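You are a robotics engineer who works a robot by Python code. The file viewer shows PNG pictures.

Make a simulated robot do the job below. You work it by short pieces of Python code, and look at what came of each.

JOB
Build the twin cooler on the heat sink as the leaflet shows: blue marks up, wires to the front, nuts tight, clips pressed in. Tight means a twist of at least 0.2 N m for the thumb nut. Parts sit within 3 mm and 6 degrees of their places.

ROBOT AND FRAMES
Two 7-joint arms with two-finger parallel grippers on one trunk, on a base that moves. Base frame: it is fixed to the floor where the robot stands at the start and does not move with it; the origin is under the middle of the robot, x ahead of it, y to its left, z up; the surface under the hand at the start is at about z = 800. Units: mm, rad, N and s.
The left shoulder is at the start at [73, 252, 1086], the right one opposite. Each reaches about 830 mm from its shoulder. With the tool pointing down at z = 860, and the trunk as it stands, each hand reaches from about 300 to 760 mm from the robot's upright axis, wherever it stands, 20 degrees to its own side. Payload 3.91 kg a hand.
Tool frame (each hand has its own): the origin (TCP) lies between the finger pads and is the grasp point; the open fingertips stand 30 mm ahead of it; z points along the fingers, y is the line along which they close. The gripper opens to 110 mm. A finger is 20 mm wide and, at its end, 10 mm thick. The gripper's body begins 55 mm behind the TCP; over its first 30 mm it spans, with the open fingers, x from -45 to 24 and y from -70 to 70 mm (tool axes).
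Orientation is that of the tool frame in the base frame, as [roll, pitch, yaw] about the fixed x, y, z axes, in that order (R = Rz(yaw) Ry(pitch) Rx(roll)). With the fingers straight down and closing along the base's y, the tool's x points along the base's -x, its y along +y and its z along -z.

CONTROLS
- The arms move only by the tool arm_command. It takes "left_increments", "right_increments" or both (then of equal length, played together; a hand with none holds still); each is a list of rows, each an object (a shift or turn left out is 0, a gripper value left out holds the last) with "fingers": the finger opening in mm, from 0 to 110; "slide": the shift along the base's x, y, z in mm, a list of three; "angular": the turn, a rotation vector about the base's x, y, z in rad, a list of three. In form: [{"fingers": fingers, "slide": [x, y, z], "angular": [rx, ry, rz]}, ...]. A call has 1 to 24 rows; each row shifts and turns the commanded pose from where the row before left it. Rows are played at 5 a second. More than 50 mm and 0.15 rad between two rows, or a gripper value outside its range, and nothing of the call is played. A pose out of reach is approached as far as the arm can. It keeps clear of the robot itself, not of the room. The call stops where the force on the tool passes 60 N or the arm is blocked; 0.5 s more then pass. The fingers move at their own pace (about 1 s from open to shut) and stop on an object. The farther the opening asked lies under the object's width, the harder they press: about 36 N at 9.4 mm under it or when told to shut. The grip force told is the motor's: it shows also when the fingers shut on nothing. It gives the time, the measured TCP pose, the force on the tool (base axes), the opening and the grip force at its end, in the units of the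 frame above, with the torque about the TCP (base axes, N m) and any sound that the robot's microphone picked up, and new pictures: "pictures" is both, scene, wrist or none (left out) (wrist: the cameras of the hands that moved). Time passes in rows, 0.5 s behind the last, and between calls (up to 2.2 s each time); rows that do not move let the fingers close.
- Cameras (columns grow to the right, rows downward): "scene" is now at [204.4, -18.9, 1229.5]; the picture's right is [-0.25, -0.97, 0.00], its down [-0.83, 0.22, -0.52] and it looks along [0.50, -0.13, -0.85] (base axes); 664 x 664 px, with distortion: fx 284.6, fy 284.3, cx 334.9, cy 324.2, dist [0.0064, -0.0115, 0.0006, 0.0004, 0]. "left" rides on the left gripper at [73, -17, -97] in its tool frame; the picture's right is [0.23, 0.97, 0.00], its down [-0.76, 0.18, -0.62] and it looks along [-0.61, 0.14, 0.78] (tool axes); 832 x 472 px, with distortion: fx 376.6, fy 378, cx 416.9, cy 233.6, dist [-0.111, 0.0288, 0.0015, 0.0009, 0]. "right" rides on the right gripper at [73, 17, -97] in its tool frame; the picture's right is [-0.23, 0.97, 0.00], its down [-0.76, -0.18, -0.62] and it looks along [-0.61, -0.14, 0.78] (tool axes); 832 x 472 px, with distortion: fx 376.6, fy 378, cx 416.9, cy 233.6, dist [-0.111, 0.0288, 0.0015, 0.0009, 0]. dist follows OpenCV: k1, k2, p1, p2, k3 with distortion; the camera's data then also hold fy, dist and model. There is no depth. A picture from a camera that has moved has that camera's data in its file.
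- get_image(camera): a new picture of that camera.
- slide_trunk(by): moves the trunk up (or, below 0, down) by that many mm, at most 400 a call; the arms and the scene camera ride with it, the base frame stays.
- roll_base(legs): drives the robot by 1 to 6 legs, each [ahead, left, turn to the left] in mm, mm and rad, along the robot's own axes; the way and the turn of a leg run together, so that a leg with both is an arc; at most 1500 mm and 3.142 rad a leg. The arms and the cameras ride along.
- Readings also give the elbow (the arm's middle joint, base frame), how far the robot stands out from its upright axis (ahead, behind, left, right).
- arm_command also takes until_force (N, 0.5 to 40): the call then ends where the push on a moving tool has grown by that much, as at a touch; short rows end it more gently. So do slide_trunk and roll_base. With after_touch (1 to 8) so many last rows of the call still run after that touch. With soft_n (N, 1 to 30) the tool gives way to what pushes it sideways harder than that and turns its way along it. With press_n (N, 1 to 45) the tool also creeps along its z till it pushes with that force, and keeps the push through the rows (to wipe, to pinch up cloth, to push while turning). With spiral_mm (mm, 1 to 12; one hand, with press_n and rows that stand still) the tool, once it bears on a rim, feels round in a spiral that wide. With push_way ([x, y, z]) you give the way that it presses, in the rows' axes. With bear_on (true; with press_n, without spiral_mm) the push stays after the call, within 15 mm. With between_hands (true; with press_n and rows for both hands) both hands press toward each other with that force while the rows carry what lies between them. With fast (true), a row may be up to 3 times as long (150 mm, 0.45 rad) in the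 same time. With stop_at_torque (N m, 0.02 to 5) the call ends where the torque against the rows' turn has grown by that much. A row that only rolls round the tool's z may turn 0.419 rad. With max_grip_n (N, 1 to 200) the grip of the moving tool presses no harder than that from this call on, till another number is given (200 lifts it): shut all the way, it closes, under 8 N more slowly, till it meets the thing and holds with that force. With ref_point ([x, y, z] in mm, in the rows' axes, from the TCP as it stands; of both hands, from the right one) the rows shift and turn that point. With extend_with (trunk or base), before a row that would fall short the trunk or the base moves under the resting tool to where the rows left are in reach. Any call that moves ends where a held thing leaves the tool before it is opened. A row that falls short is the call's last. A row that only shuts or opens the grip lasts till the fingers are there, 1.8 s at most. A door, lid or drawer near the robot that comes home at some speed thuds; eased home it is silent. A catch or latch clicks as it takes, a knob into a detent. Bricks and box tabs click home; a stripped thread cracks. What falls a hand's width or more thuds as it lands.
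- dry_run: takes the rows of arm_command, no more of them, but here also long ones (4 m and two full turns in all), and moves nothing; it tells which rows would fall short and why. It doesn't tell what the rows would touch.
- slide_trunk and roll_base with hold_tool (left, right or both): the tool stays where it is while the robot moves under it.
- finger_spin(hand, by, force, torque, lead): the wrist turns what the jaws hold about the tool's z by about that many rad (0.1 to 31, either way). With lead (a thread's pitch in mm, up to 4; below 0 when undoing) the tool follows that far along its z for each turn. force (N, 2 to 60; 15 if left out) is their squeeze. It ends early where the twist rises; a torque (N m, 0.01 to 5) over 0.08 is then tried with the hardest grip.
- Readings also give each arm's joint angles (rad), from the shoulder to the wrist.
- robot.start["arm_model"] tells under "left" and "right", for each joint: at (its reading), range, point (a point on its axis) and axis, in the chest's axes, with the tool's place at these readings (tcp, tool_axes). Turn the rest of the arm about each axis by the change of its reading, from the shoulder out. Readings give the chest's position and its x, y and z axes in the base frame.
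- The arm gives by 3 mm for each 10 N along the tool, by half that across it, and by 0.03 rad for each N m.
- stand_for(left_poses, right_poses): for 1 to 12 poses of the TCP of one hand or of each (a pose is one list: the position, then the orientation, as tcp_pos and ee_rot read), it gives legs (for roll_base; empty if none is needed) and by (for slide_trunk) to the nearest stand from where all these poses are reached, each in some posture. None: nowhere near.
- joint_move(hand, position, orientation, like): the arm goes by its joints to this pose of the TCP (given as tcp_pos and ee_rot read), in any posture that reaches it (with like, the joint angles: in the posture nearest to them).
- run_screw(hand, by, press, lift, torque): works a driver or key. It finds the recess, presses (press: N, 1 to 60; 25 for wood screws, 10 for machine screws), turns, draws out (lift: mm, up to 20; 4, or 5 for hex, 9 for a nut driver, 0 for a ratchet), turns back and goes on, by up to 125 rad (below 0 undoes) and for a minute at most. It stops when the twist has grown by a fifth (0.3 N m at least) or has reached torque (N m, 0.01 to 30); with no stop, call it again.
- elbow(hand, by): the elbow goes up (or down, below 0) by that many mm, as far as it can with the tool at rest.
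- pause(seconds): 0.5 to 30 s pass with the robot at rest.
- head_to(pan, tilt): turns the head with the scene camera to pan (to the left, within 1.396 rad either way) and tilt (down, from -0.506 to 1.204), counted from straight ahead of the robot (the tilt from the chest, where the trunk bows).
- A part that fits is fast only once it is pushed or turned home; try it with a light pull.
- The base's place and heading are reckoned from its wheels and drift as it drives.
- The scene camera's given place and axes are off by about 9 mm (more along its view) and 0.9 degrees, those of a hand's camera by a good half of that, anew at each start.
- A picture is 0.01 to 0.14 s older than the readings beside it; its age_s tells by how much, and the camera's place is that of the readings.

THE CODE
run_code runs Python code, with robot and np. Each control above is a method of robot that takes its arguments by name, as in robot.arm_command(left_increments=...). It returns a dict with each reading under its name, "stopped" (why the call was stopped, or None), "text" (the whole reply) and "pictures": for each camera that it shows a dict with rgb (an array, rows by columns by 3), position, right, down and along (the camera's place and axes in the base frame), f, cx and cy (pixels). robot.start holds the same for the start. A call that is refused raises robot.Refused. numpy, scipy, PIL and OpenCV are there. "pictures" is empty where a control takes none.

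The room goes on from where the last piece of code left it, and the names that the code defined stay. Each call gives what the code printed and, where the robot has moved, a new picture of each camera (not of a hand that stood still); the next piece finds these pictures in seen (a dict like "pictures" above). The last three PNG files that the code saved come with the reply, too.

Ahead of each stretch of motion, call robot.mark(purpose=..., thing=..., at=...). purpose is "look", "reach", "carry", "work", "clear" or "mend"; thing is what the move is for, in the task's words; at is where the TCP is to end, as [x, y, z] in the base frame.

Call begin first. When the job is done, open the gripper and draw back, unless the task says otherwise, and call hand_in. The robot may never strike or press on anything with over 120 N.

Request:
begin()

```text
The code runs in /workdir/runs/start0.
time: 0.0
left_tcp_pos: [475.8, 142.9, 1112.8]
left_ee_rot: [-3.141, 0.0, -3.139]
left_force: [0.4, -0.5, -0.3]
left_ft_torque: [-0.02, -0.01, 0.02]
left_gripper_width: 109.9
left_finger_force: 0.0
left_joint angles: [2.335, 0.529, -1.21, 1.689, -1.293, 2.011, -1.88]
left_elbow: [362.2, 395.6, 1164.4]
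right_tcp_pos: [337.2, -270.8, 1037.2]
right_ee_rot: [-3.141, 0.0, -3.141]
right_force: [-0.2, -0.3, 0.0]
right_ft_torque: [-0.01, 0.03, 0.03]
right_gripper_width: 110.2
right_finger_force: 0.0
right_joint angles: [2.009, 1.066, -0.894, 2.361, 1.979, -2.011, 1.368]
right_elbow: [257.0, -531.1, 1086.7]
trunk travel left (down, up): [-350.0, 164.0]
robot x, y, heading: [-3.5, -1.0, 0.0]
stands out: [522.0, 306.0, 470.0, 605.0]
chest position: [56.1, -0.3, 1096.4]
chest axes: [[0.8595, 0.0, -0.5112], [0.0, 1.0, 0.0], [0.5112, 0.0, 0.8595]]
head pan, tilt: [-0.255, 1.023]
at 0 s; pictures: scene, right, left
```

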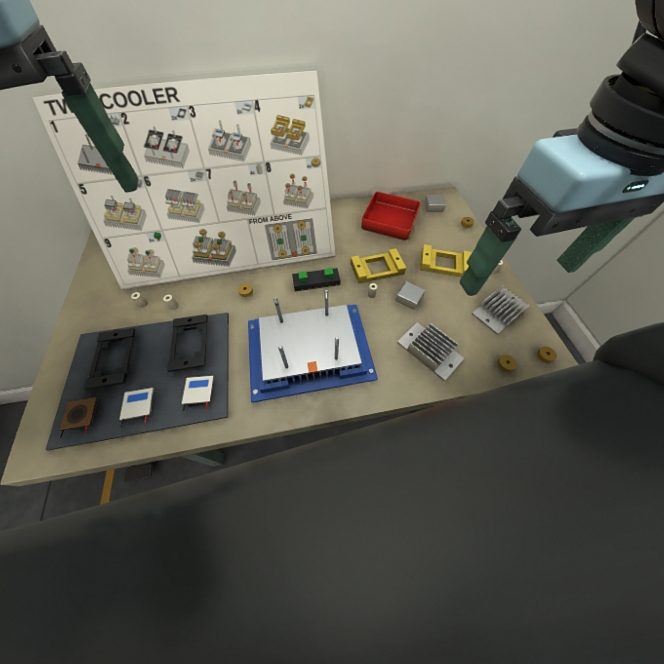

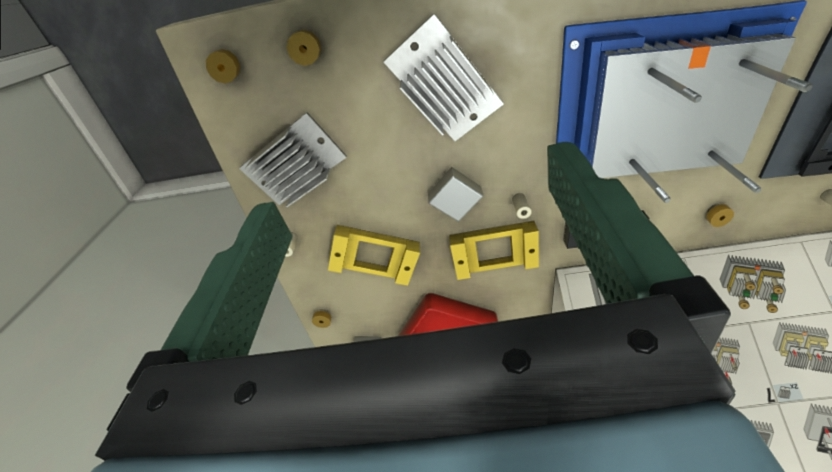

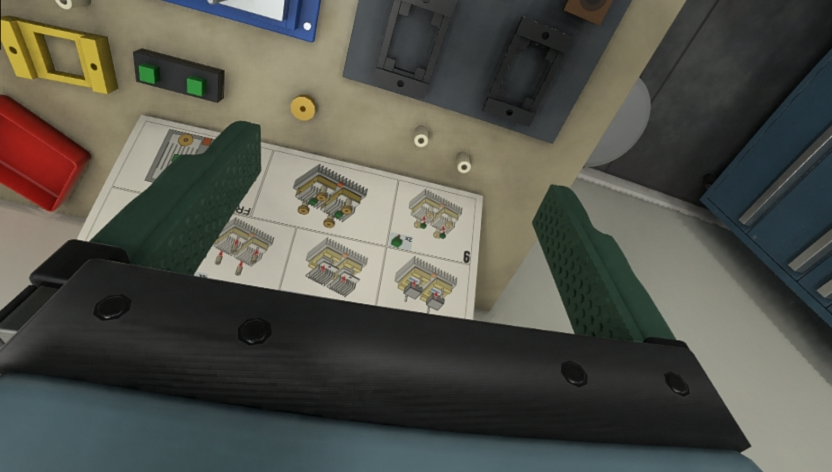

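```python
import cv2, os
from PIL import Image
print(robot.start.keys())
print({k:(v.keys()) for k,v in robot.start['pictures'].items()})
for k,v in robot.start['pictures'].items():
    print(k,{a:b for a,b in v.items() if a!='rgb'})
print(robot.start['arm_model'])
def crop(p,box,s,name):
    im=Image.fromarray(p['rgb'] if isinstance(p,dict) else p).crop(box)
    im=im.resize((int(im.width*s),int(im.height*s)),Image.LANCZOS); im.save(name)
S0=robot.start['pictures']
crop(S0['scene'],(30,60,350,300),4,'a.png')
crop(S0['scene'],(230,180,580,420),4,'b.png')
crop(S0['scene'],(30,270,260,470),5,'c.png')
print(os.getcwd())
```

```text
dict_keys(['stopped', 'text', 'time', 'left_tcp_pos', 'left_ee_rot', 'left_force', 'left_ft_torque', 'left_gripper_width', 'left_finger_force', 'left_joint angles', 'left_elbow', 'right_tcp_pos', 'right_ee_rot', 'right_force', 'right_ft_torque', 'right_gripper_width', 'right_finger_force', 'right_joint angles', 'right_elbow', 'trunk travel left (down, up)', 'robot x, y, heading', 'stands out', 'chest position', 'chest axes', 'head pan, tilt', 'pictures', 'arm_model'])
{'scene': dict_keys(['position', 'right', 'down', 'along', 'f', 'cx', 'cy', 'fy', 'dist', 'model', 'age_s', 'rgb']), 'right': dict_keys(['position', 'right', 'down', 'along', 'f', 'cx', 'cy', 'fy', 'dist', 'model', 'age_s', 'rgb']), 'left': dict_keys(['position', 'right', 'down', 'along', 'f', 'cx', 'cy', 'fy', 'dist', 'model', 'age_s', 'rgb'])}
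scene {'position': array([ 204.4,  -18.9, 1229.5]), 'right': array([-0.2523, -0.9676,  0.    ]), 'down': array([-0.8257,  0.2153, -0.5214]), 'along': array([ 0.5045, -0.1316, -0.8533]), 'f': 284.6, 'cx': 334.9, 'cy': 324.2, 'fy': 284.3, 'dist': array([ 0.0064, -0.0115,  0.0006,  0.0004,  0.    ]), 'model': 'radial', 'age_s': 0.096}
right {'position': array([ 263.5, -252.8, 1135. ]), 'right': array([0.2269, 0.9739, 0.    ]), 'down': array([ 0.7601, -0.1771,  0.6252]), 'along': array([ 0.6089, -0.1419, -0.7804]), 'f': 376.6, 'cx': 416.9, 'cy': 233.6, 'fy': 378.0, 'dist': array([-0.111 ,  0.0288,  0.0015,  0.0009,  0.    ]), 'model': 'radial', 'age_s': 0.099}
left {'position': array([ 401.6,  126.9, 1209.7]), 'right': array([-2.285e-01,  9.736e-01, -4.000e-04]), 'down': array([0.7626, 0.1792, 0.6216]), 'along': array([ 0.6052,  0.1418, -0.7833]), 'f': 376.6, 'cx': 416.9, 'cy': 233.6, 'fy': 378.0, 'dist': array([-0.111 ,  0.0288,  0.0015,  0.0009,  0.    ]), 'model': 'radial', 'age_s': 0.104}
{'left': {'at': [2.33612, 0.52883, -1.20882, 1.69018, -1.29294, 2.00992, -1.87955], 'range': [[-1.15192, 2.96706], [-0.40143, 2.56563], [-2.56563, 2.56563], [0.03491, 2.51327], [-2.86234, 2.86234], [-2.00713, 2.00713], [-3.00197, 3.00197]], 'point': [[20.0, 182.0, 0.0], [20.0, 252.0, 0.0], [82.2, 302.4, 59.7], [230.1, 395.7, 216.5], [250.9, 323.1, 286.2], [255.2, 143.1, 392.1], [283.3, 143.0, 344.8]], 'axis': [[0.0, -1.0, 0.0], [-0.6928, 0.0, 0.7212], [-0.6227, -0.5045, -0.5981], [0.7767, -0.3057, -0.5507], [-0.0201, 0.8618, -0.5068], [0.8185, 0.3053, 0.4867], [-0.5111, 0.0001, 0.8595]], 'slides': [False, False, False, False, False, False, False], 'tcp': [352.3, 143.0, 228.8], 'tool_axes': [[-0.8595, -0.0016, -0.5111], [-0.0013, 1.0, -0.0009], [0.5111, -0.0001, -0.8595]]}, 'right': {'at':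 [2.00818, 1.06675, -0.89413, 2.36108, 1.97851, -2.0101, 1.36904], 'range': [[-1.15192, 2.96706], [-0.40143, 2.56563], [-2.56563, 2.56563], [0.03491, 2.51327], [-2.86234, 2.86234], [-2.00713, 2.00713], [-3.00197, 3.00197]], 'point': [[20.0, -182.0, 0.0], [20.0, -252.0, 0.0], [63.7, -339.4, 20.4], [176.2, -532.1, 93.8], [186.8, -455.4, 161.3], [173.8, -270.1, 256.8], [202.0, -270.1, 209.6]], 'axis': [[0.0, -1.0, 0.0], [0.4235, 0.0, -0.9059], [0.4375, -0.8757, 0.2045], [-0.8269, -0.3024, 0.474], [-0.0623, 0.8871, 0.4573], [0.8409, -0.2001, 0.5028], [0.513, -0.0008, -0.8584]], 'slides': [False, False, False, False, False, False, False], 'tcp': [271.3, -270.2, 93.7], 'tool_axes': [[-0.8584, -0.0002, -0.513], [0.0002, 1.0, -0.0008], [0.513, -0.0008, -0.8584]]}}
/workdir/runs/start0
at 0 s; pictures: a.png, b.png, c.png
```

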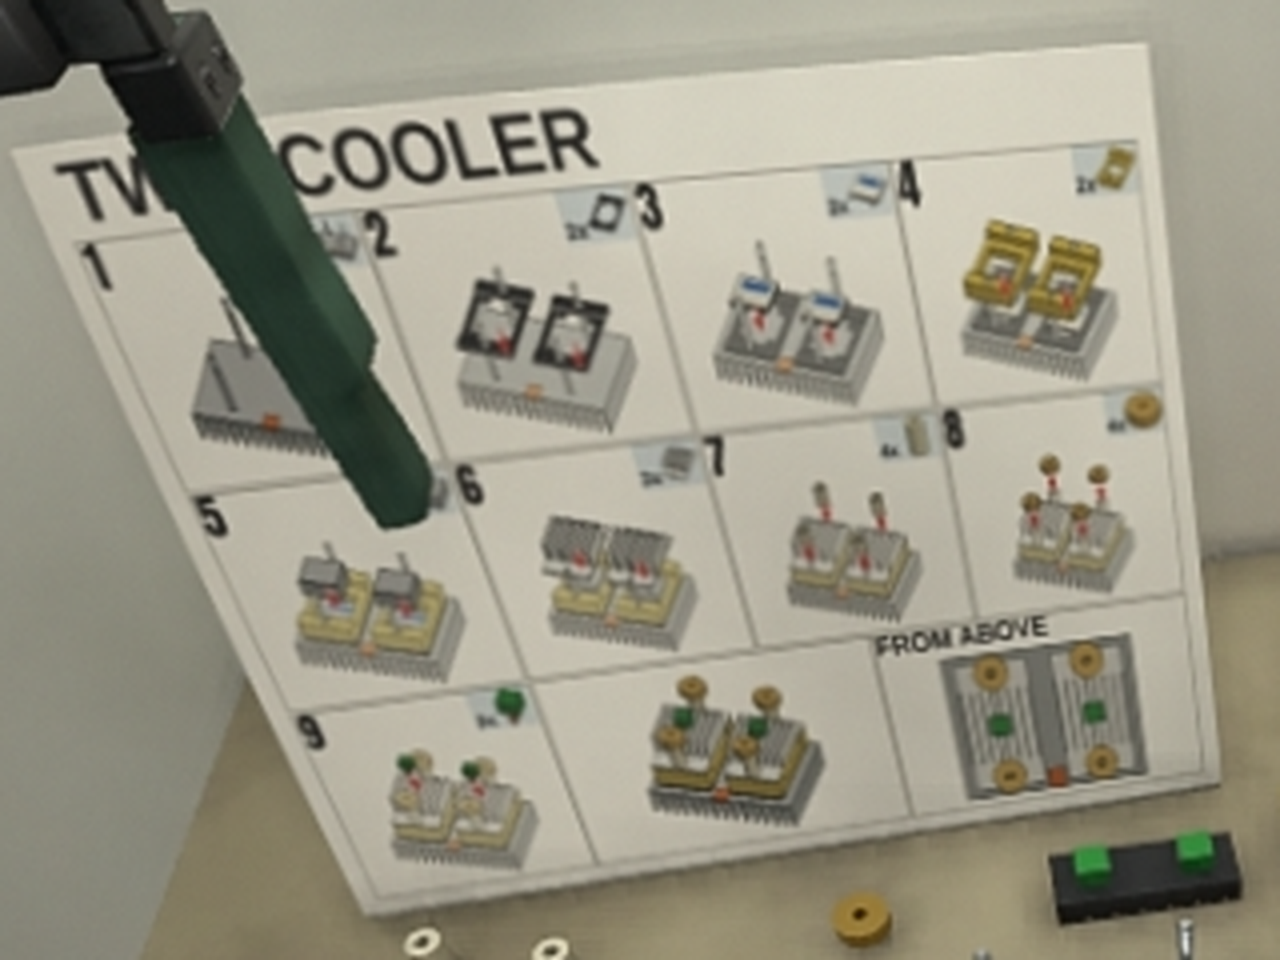

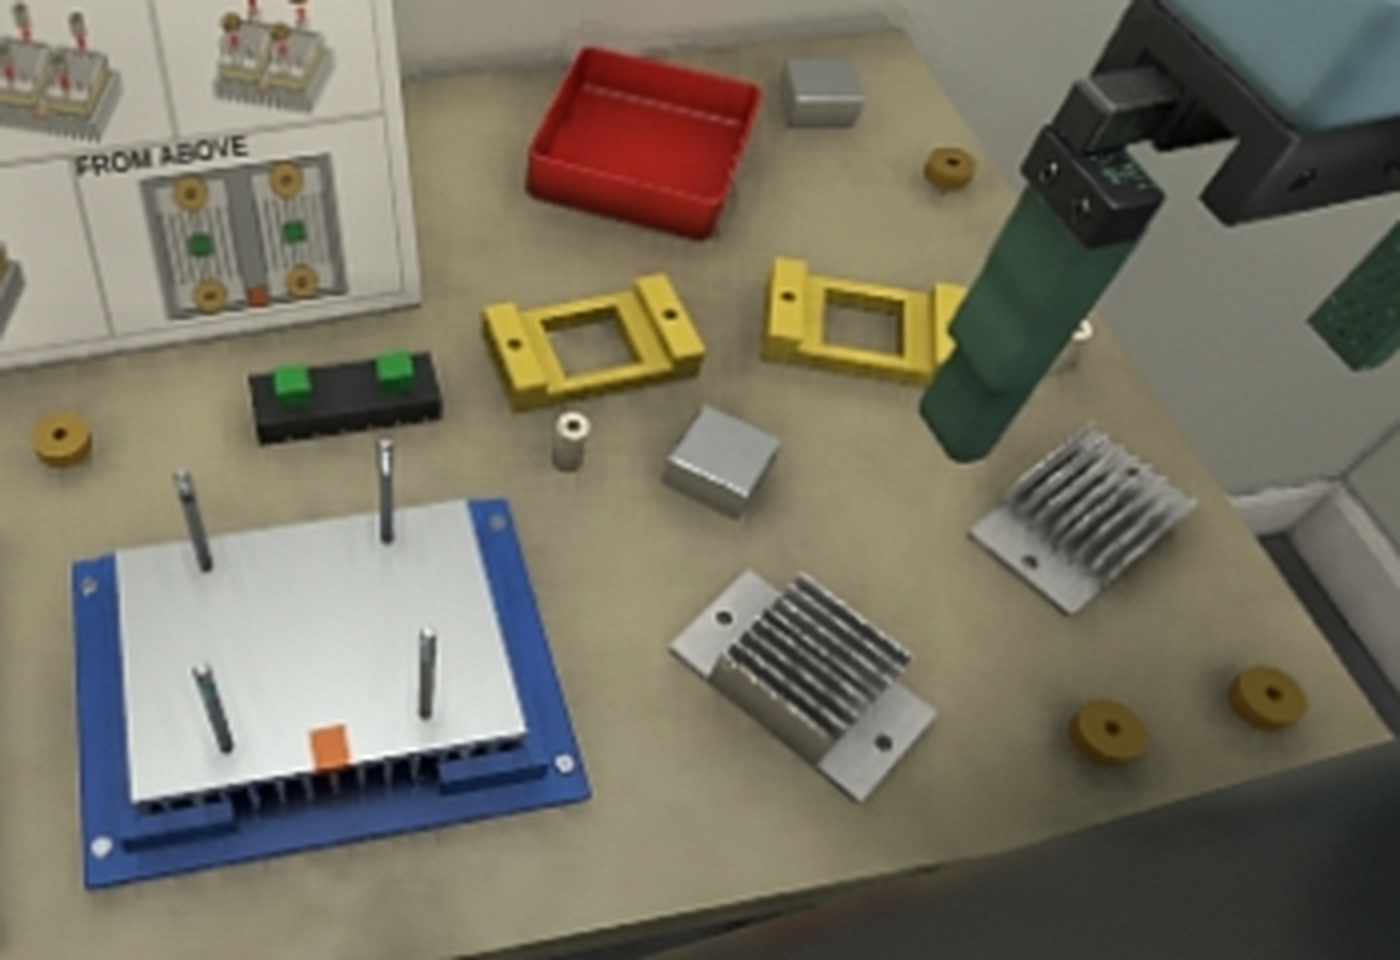

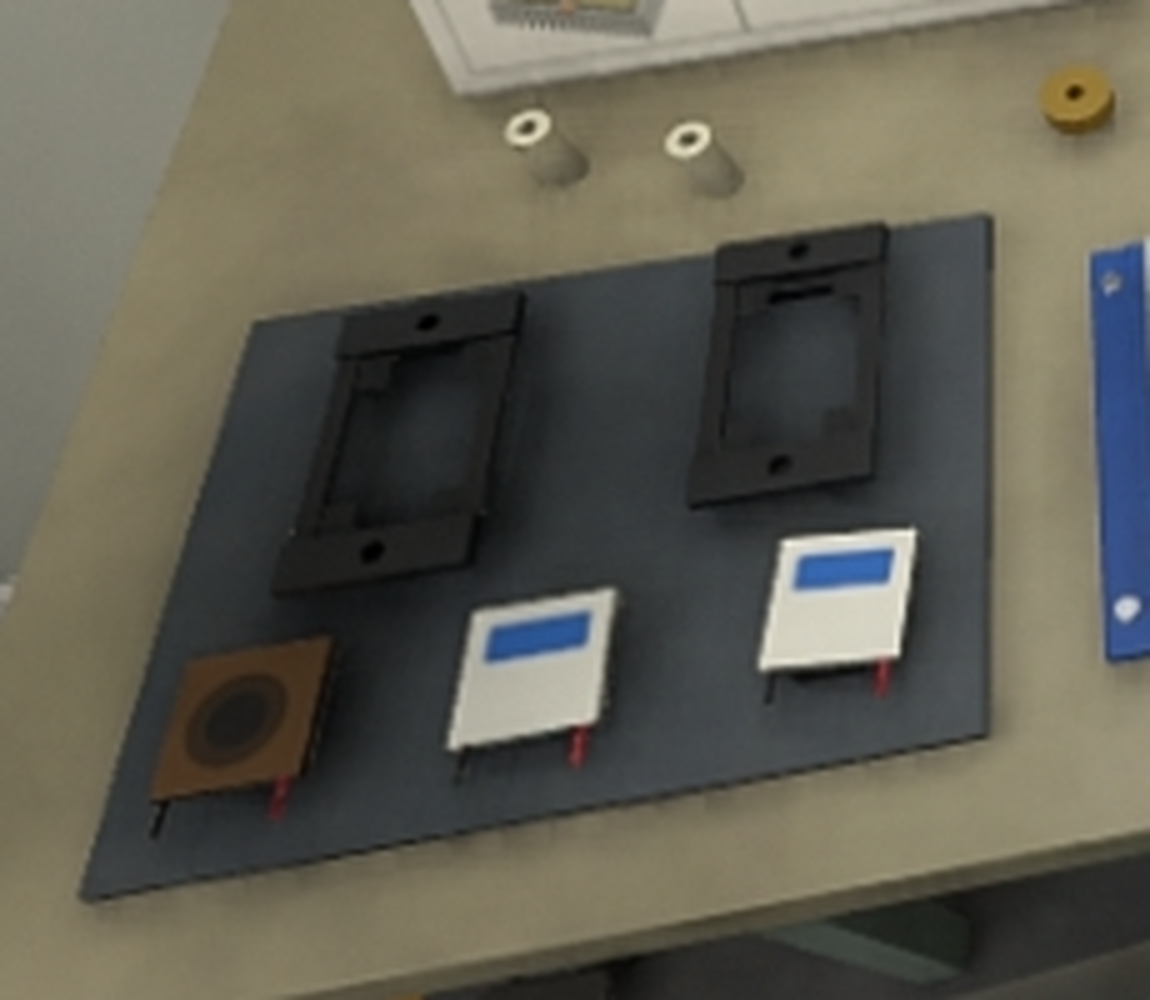

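```python
def grab(cam,n=1):
    ps=[robot.get_image(camera=cam) for _ in range(n)]
    ps=[p['pictures'][cam] for p in ps]
    p=dict(ps[-1]); p['rgb']=np.clip(np.mean([q['rgb'].astype(float) for q in ps],0)+.5,0,255).astype(np.uint8)
    return p
r=robot.get_image(camera='scene'); print(r['text'])
A_s=grab('scene',6);A_r=grab('right',6);A_l=grab('left',6)
def crop(p,box,s,name,rot=False,gam=1):
    a=p['rgb'] if isinstance(p,dict) else p
    if gam!=1: a=(255*(a/255.)**gam).astype(np.uint8)
    im=Image.fromarray(a).crop(box)
    im=im.resize((int(im.width*s),int(im.height*s)),Image.BICUBIC)
    if rot: im=im.rotate(180)
    im.save(name)
crop(A_l,(100,110,500,330),4,'a.png',rot=True)
crop(A_l,(330,0,630,190),5,'b.png',rot=True,gam=.6)
crop(A_r,(180,0,600,350),3.5,'c.png',rot=True)
```

```text
taken
at 0 s; pictures: a.png, b.png, c.png
```

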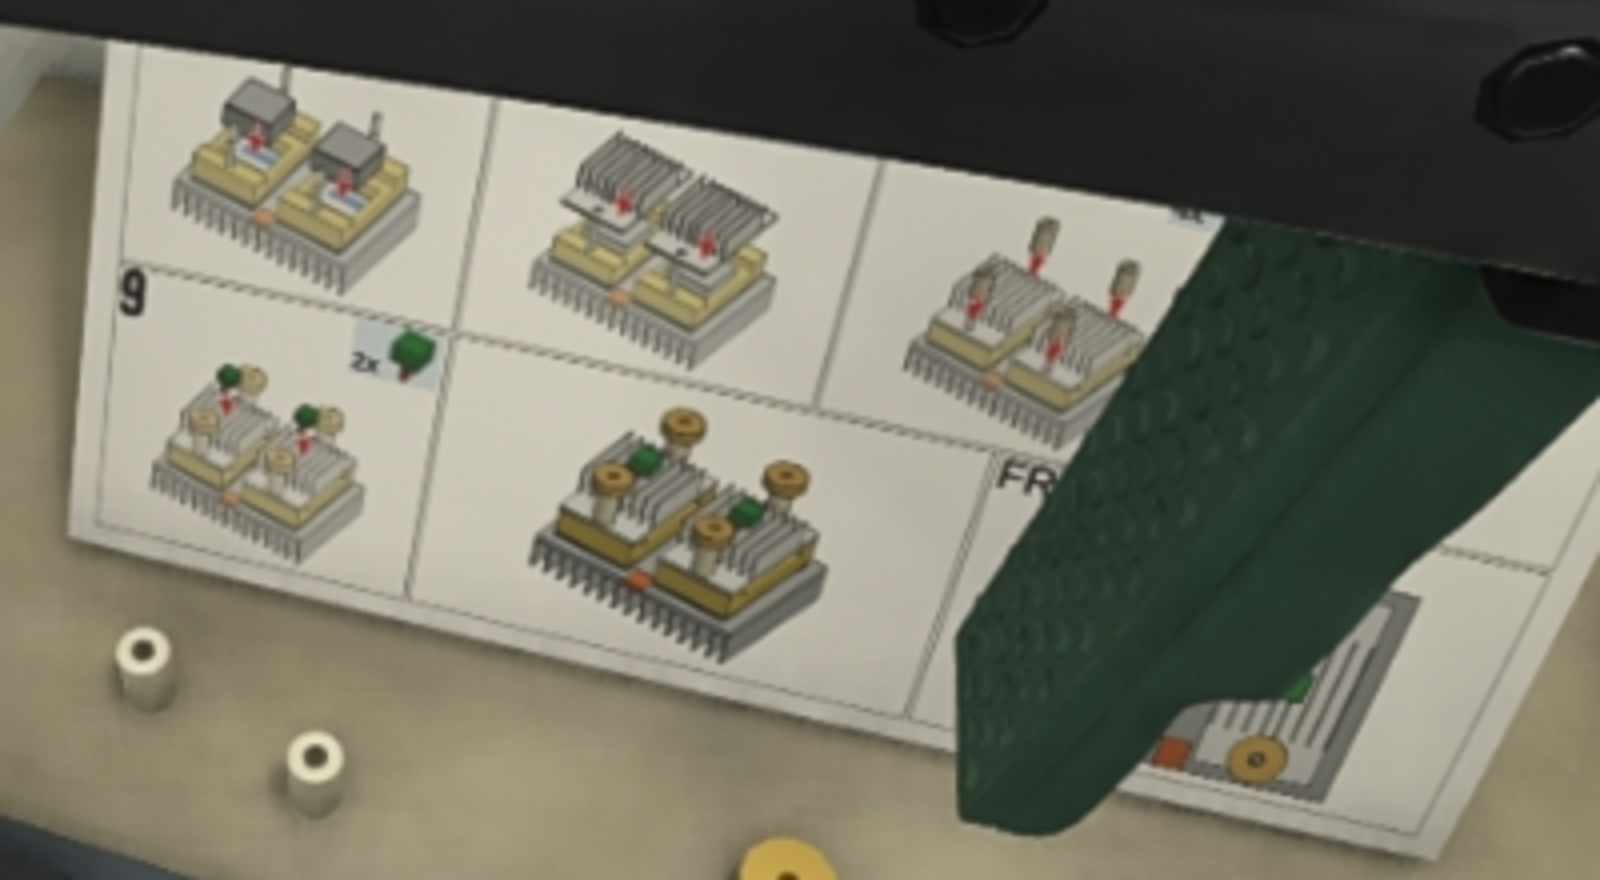

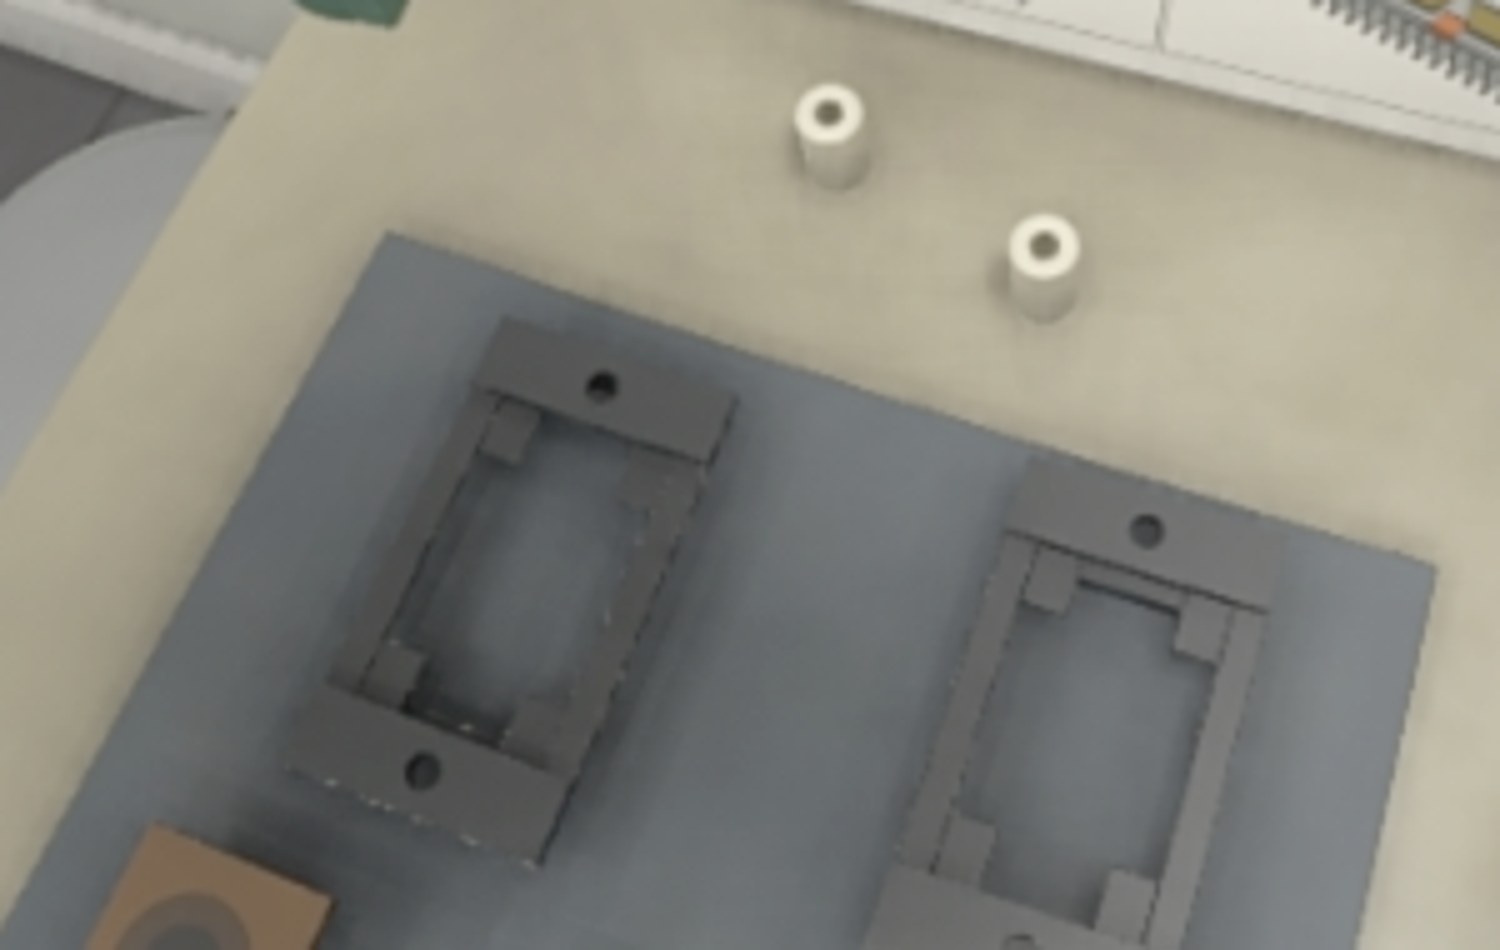

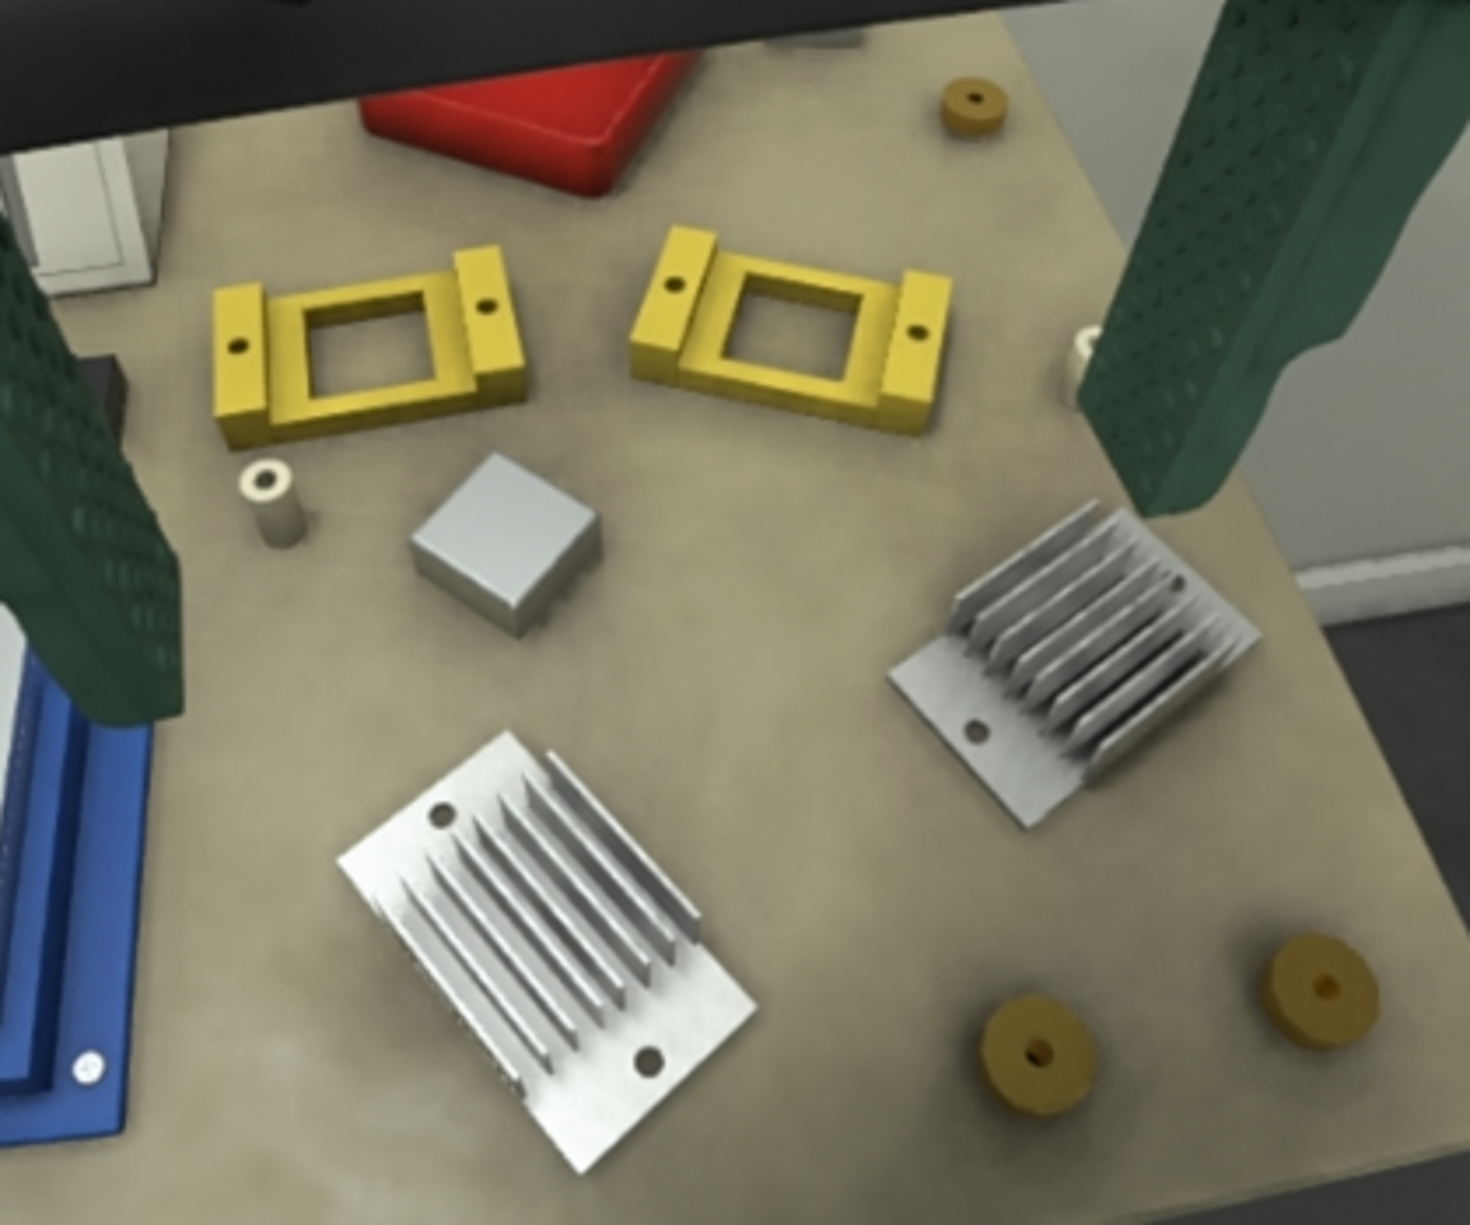

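```python
from scipy.spatial.transform import Rotation as Rot
from scipy.optimize import least_squares
np.set_printoptions(precision=2,suppress=True,linewidth=160)
def Kof(p): return np.array([[p['f'],0,p['cx']],[0,p['fy'],p['cy']],[0,0,1.]])
def Rc(p):
    R=np.array([p['right'],p['down'],p['along']]).T
    U,_,Vt=np.linalg.svd(R); return U@Vt
def norm_pts(p,uv):
    uv=np.array(uv,float).reshape(-1,1,2)
    n=cv2.undistortPointsIter(uv,Kof(p),np.array(p['dist'],float),None,None,(3,100,1e-10)).reshape(-1,2)
    return np.c_[n,np.ones(len(n))]
def ray(p,uv):
    d=(Rc(p)@norm_pts(p,uv).T).T
    return d/np.linalg.norm(d,axis=1,keepdims=True)
def onz(p,uv,z):
    d=ray(p,uv); o=np.array(p['position'])
    t=(z-o[2])/d[:,2]
    X=o+d*t[:,None]
    return X[0] if np.ndim(uv)==1 else X
def proj(p,X):
    X=np.array(X,float); one=X.ndim==1
    Xc=(X.reshape(-1,3)-p['position'])@Rc(p)
    x=Xc[:,0]/Xc[:,2];y=Xc[:,1]/Xc[:,2]
    k1,k2,p1,p2,k3=p['dist']; r2=x*x+y*y; f=1+k1*r2+k2*r2*r2+k3*r2**3
    xd=x*f+2*p1*x*y+p2*(r2+2*x*x); yd=y*f+p1*(r2+2*y*y)+2*p2*x*y
    uv=np.c_[p['f']*xd+p['cx'],p['fy']*yd+p['cy']]
    return uv[0] if one else uv
def tri(obs):
    A=np.zeros((3,3));b=np.zeros(3)
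    for p,uv in obs:
        d=ray(p,uv)[0];M=np.eye(3)-np.outer(d,d);A+=M;b+=M@p['position']
    X=np.linalg.solve(A,b)
    return X,[np.round(proj(p,X)-uv,1) for p,uv in obs]
from PIL import ImageDraw
def zoom(p,box,s,name,gam=1,pts=None,step=10,lines=None):
    a=p['rgb'] if isinstance(p,dict) else p
    if gam!=1: a=(255*(a/255.)**gam).astype(np.uint8)
    x0,y0,x1,y1=box
    im=Image.fromarray(a).crop(box).resize((int((x1-x0)*s),int((y1-y0)*s)),Image.BICUBIC)
    d=ImageDraw.Draw(im)
    f=lambda u,v:((u-x0+.5)*s,(v-y0+.5)*s)
    for u in range((x0//step+1)*step,x1,step):
        X=f(u,0)[0]; d.line([X,0,X,8],fill=(255,0,255)); d.text((X+2,8),str(u),fill=(255,0,255))
    for v in range((y0//step+1)*step,y1,step):
        Y=f(0,v)[1]; d.line([0,Y,8,Y],fill=(255,0,255)); d.text((10,Y-5),str(v),fill=(255,0,255))
    if pts is not None:
        for u,v in pts:
            X,Y=f(u,v); d.line([X-5,Y,X+5,Y],fill=(255,0,0)); d.line([X,Y-5,X,Y+5],fill=(255,0,0))
    if lines is not None:
        for L in lines: d.line([f(u,v) for u,v in L],fill=(0,255,0))
    if name: im.save(name)
    return im
zoom(A_r,(540,0,832,240),5,'a.png')
zoom(A_s,(235,255,395,410),8,'b.png')
zoom(A_l,(0,0,330,130),5,'c.png')
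```

```text
at 0 s; pictures: a.png, b.png, c.png
```

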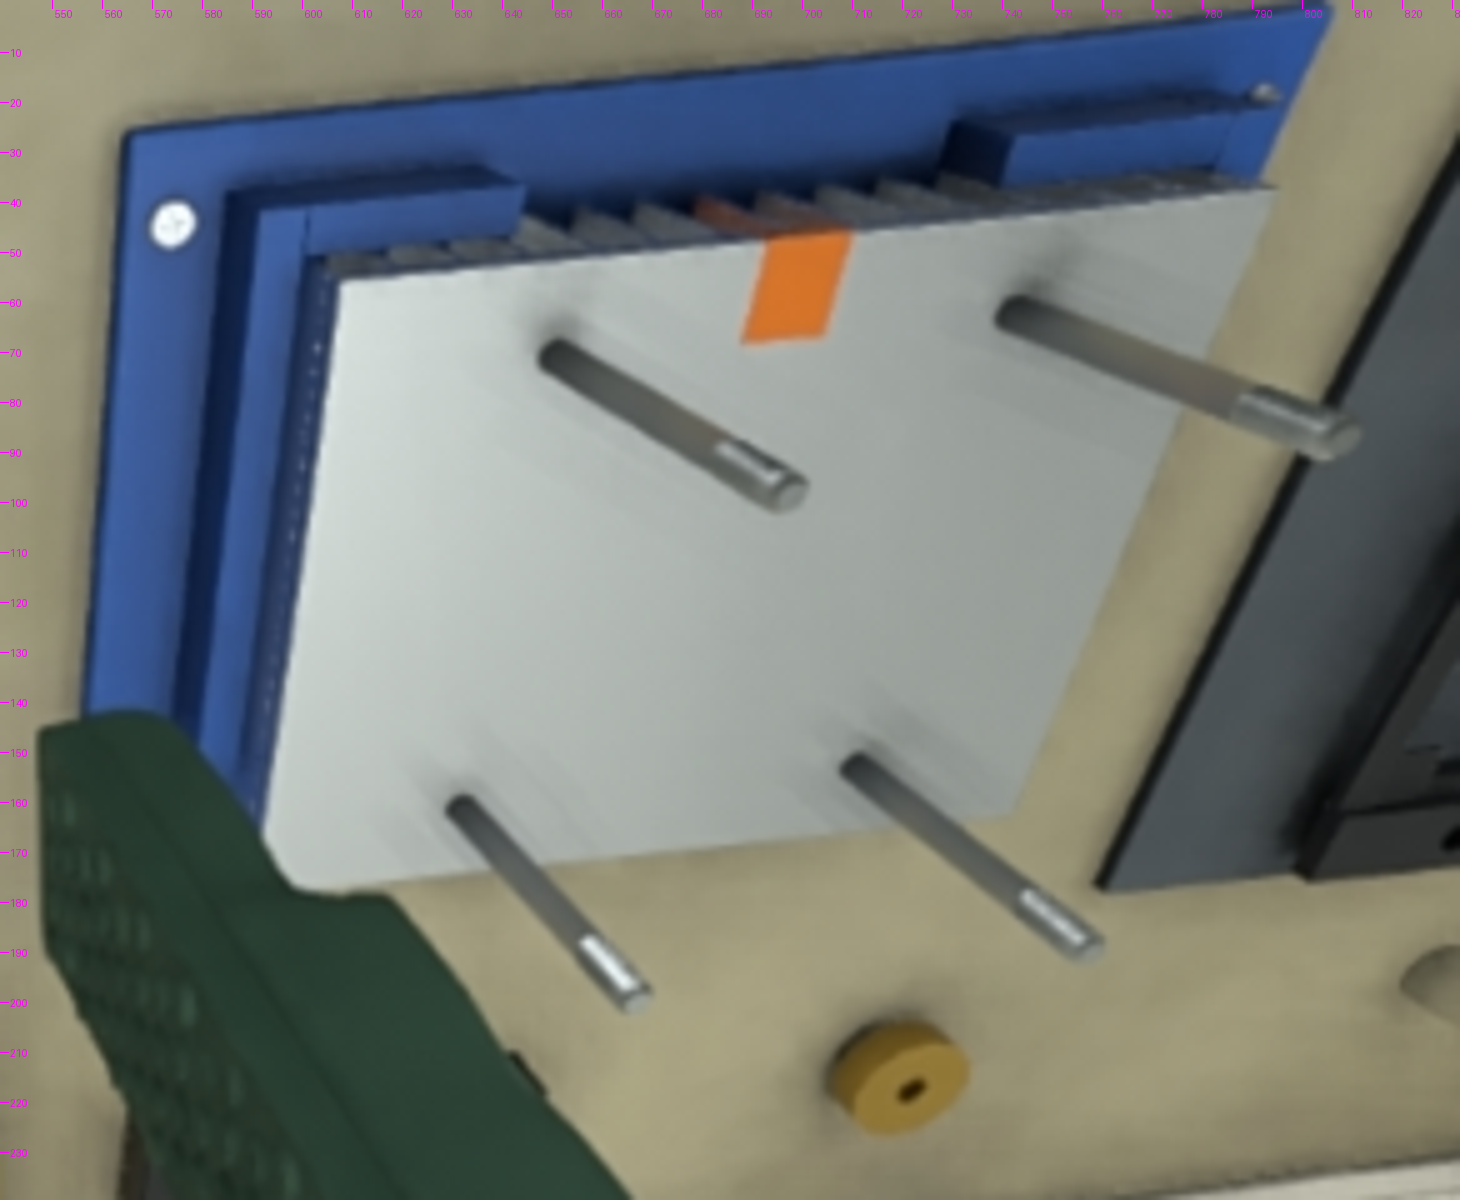

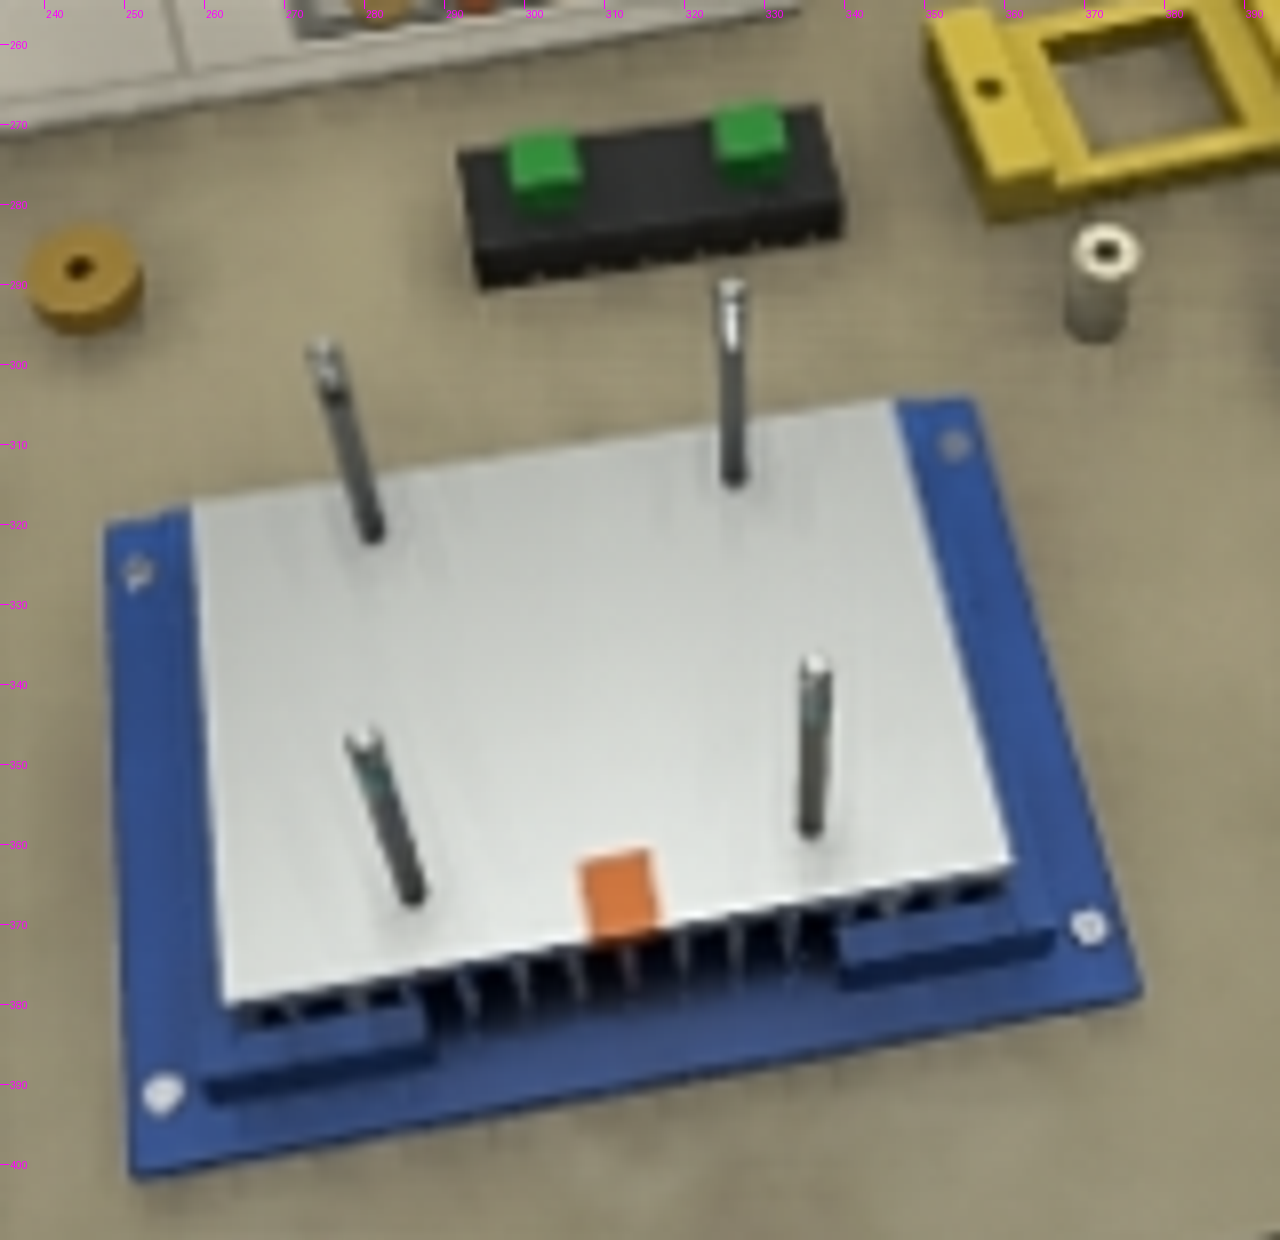

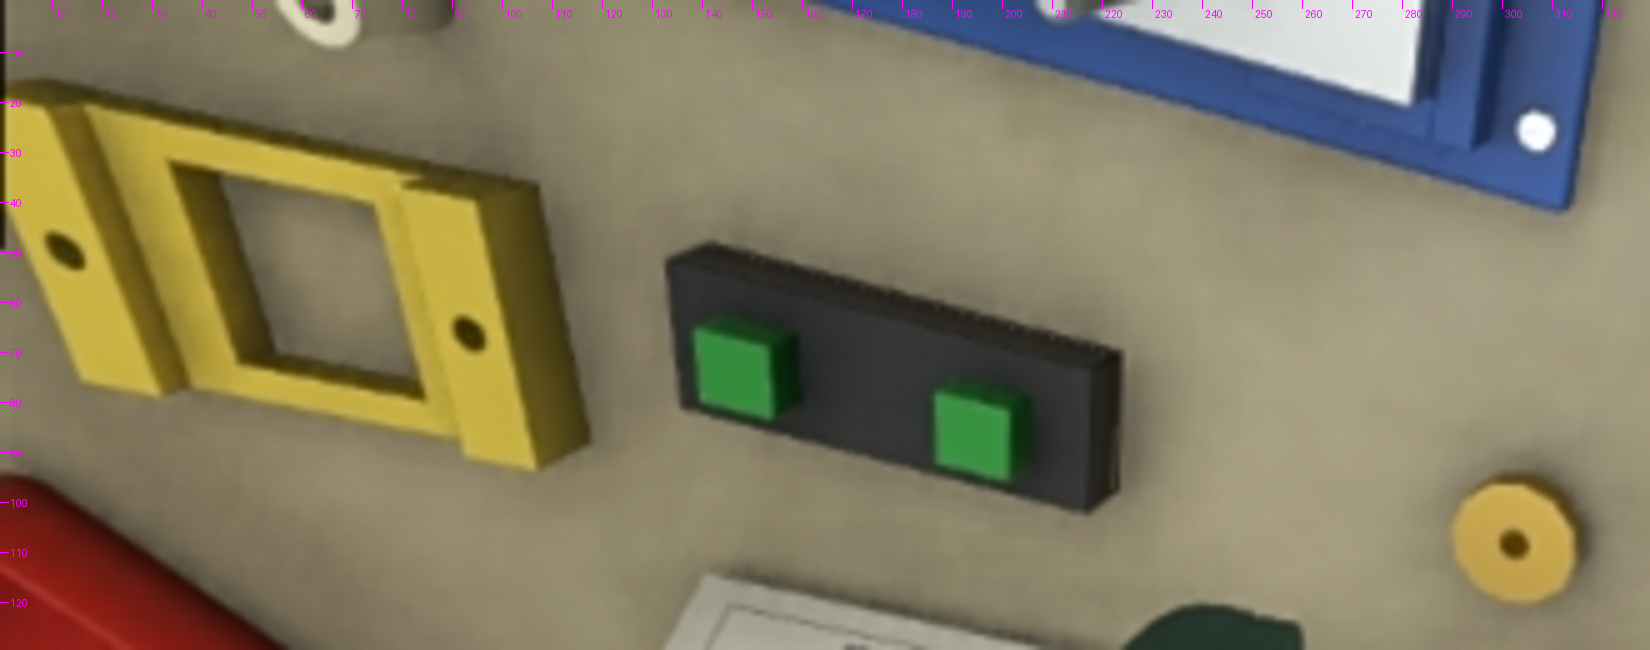

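```python
zoom(A_s,(340,185,570,390),6.5,'a.png')
zoom(A_s,(40,280,250,460),7,'b.png',gam=.7)
zoom(A_r,(190,0,560,350),4,'c.png')
```

```text
at 0 s; pictures: a.png, b.png, c.png
```

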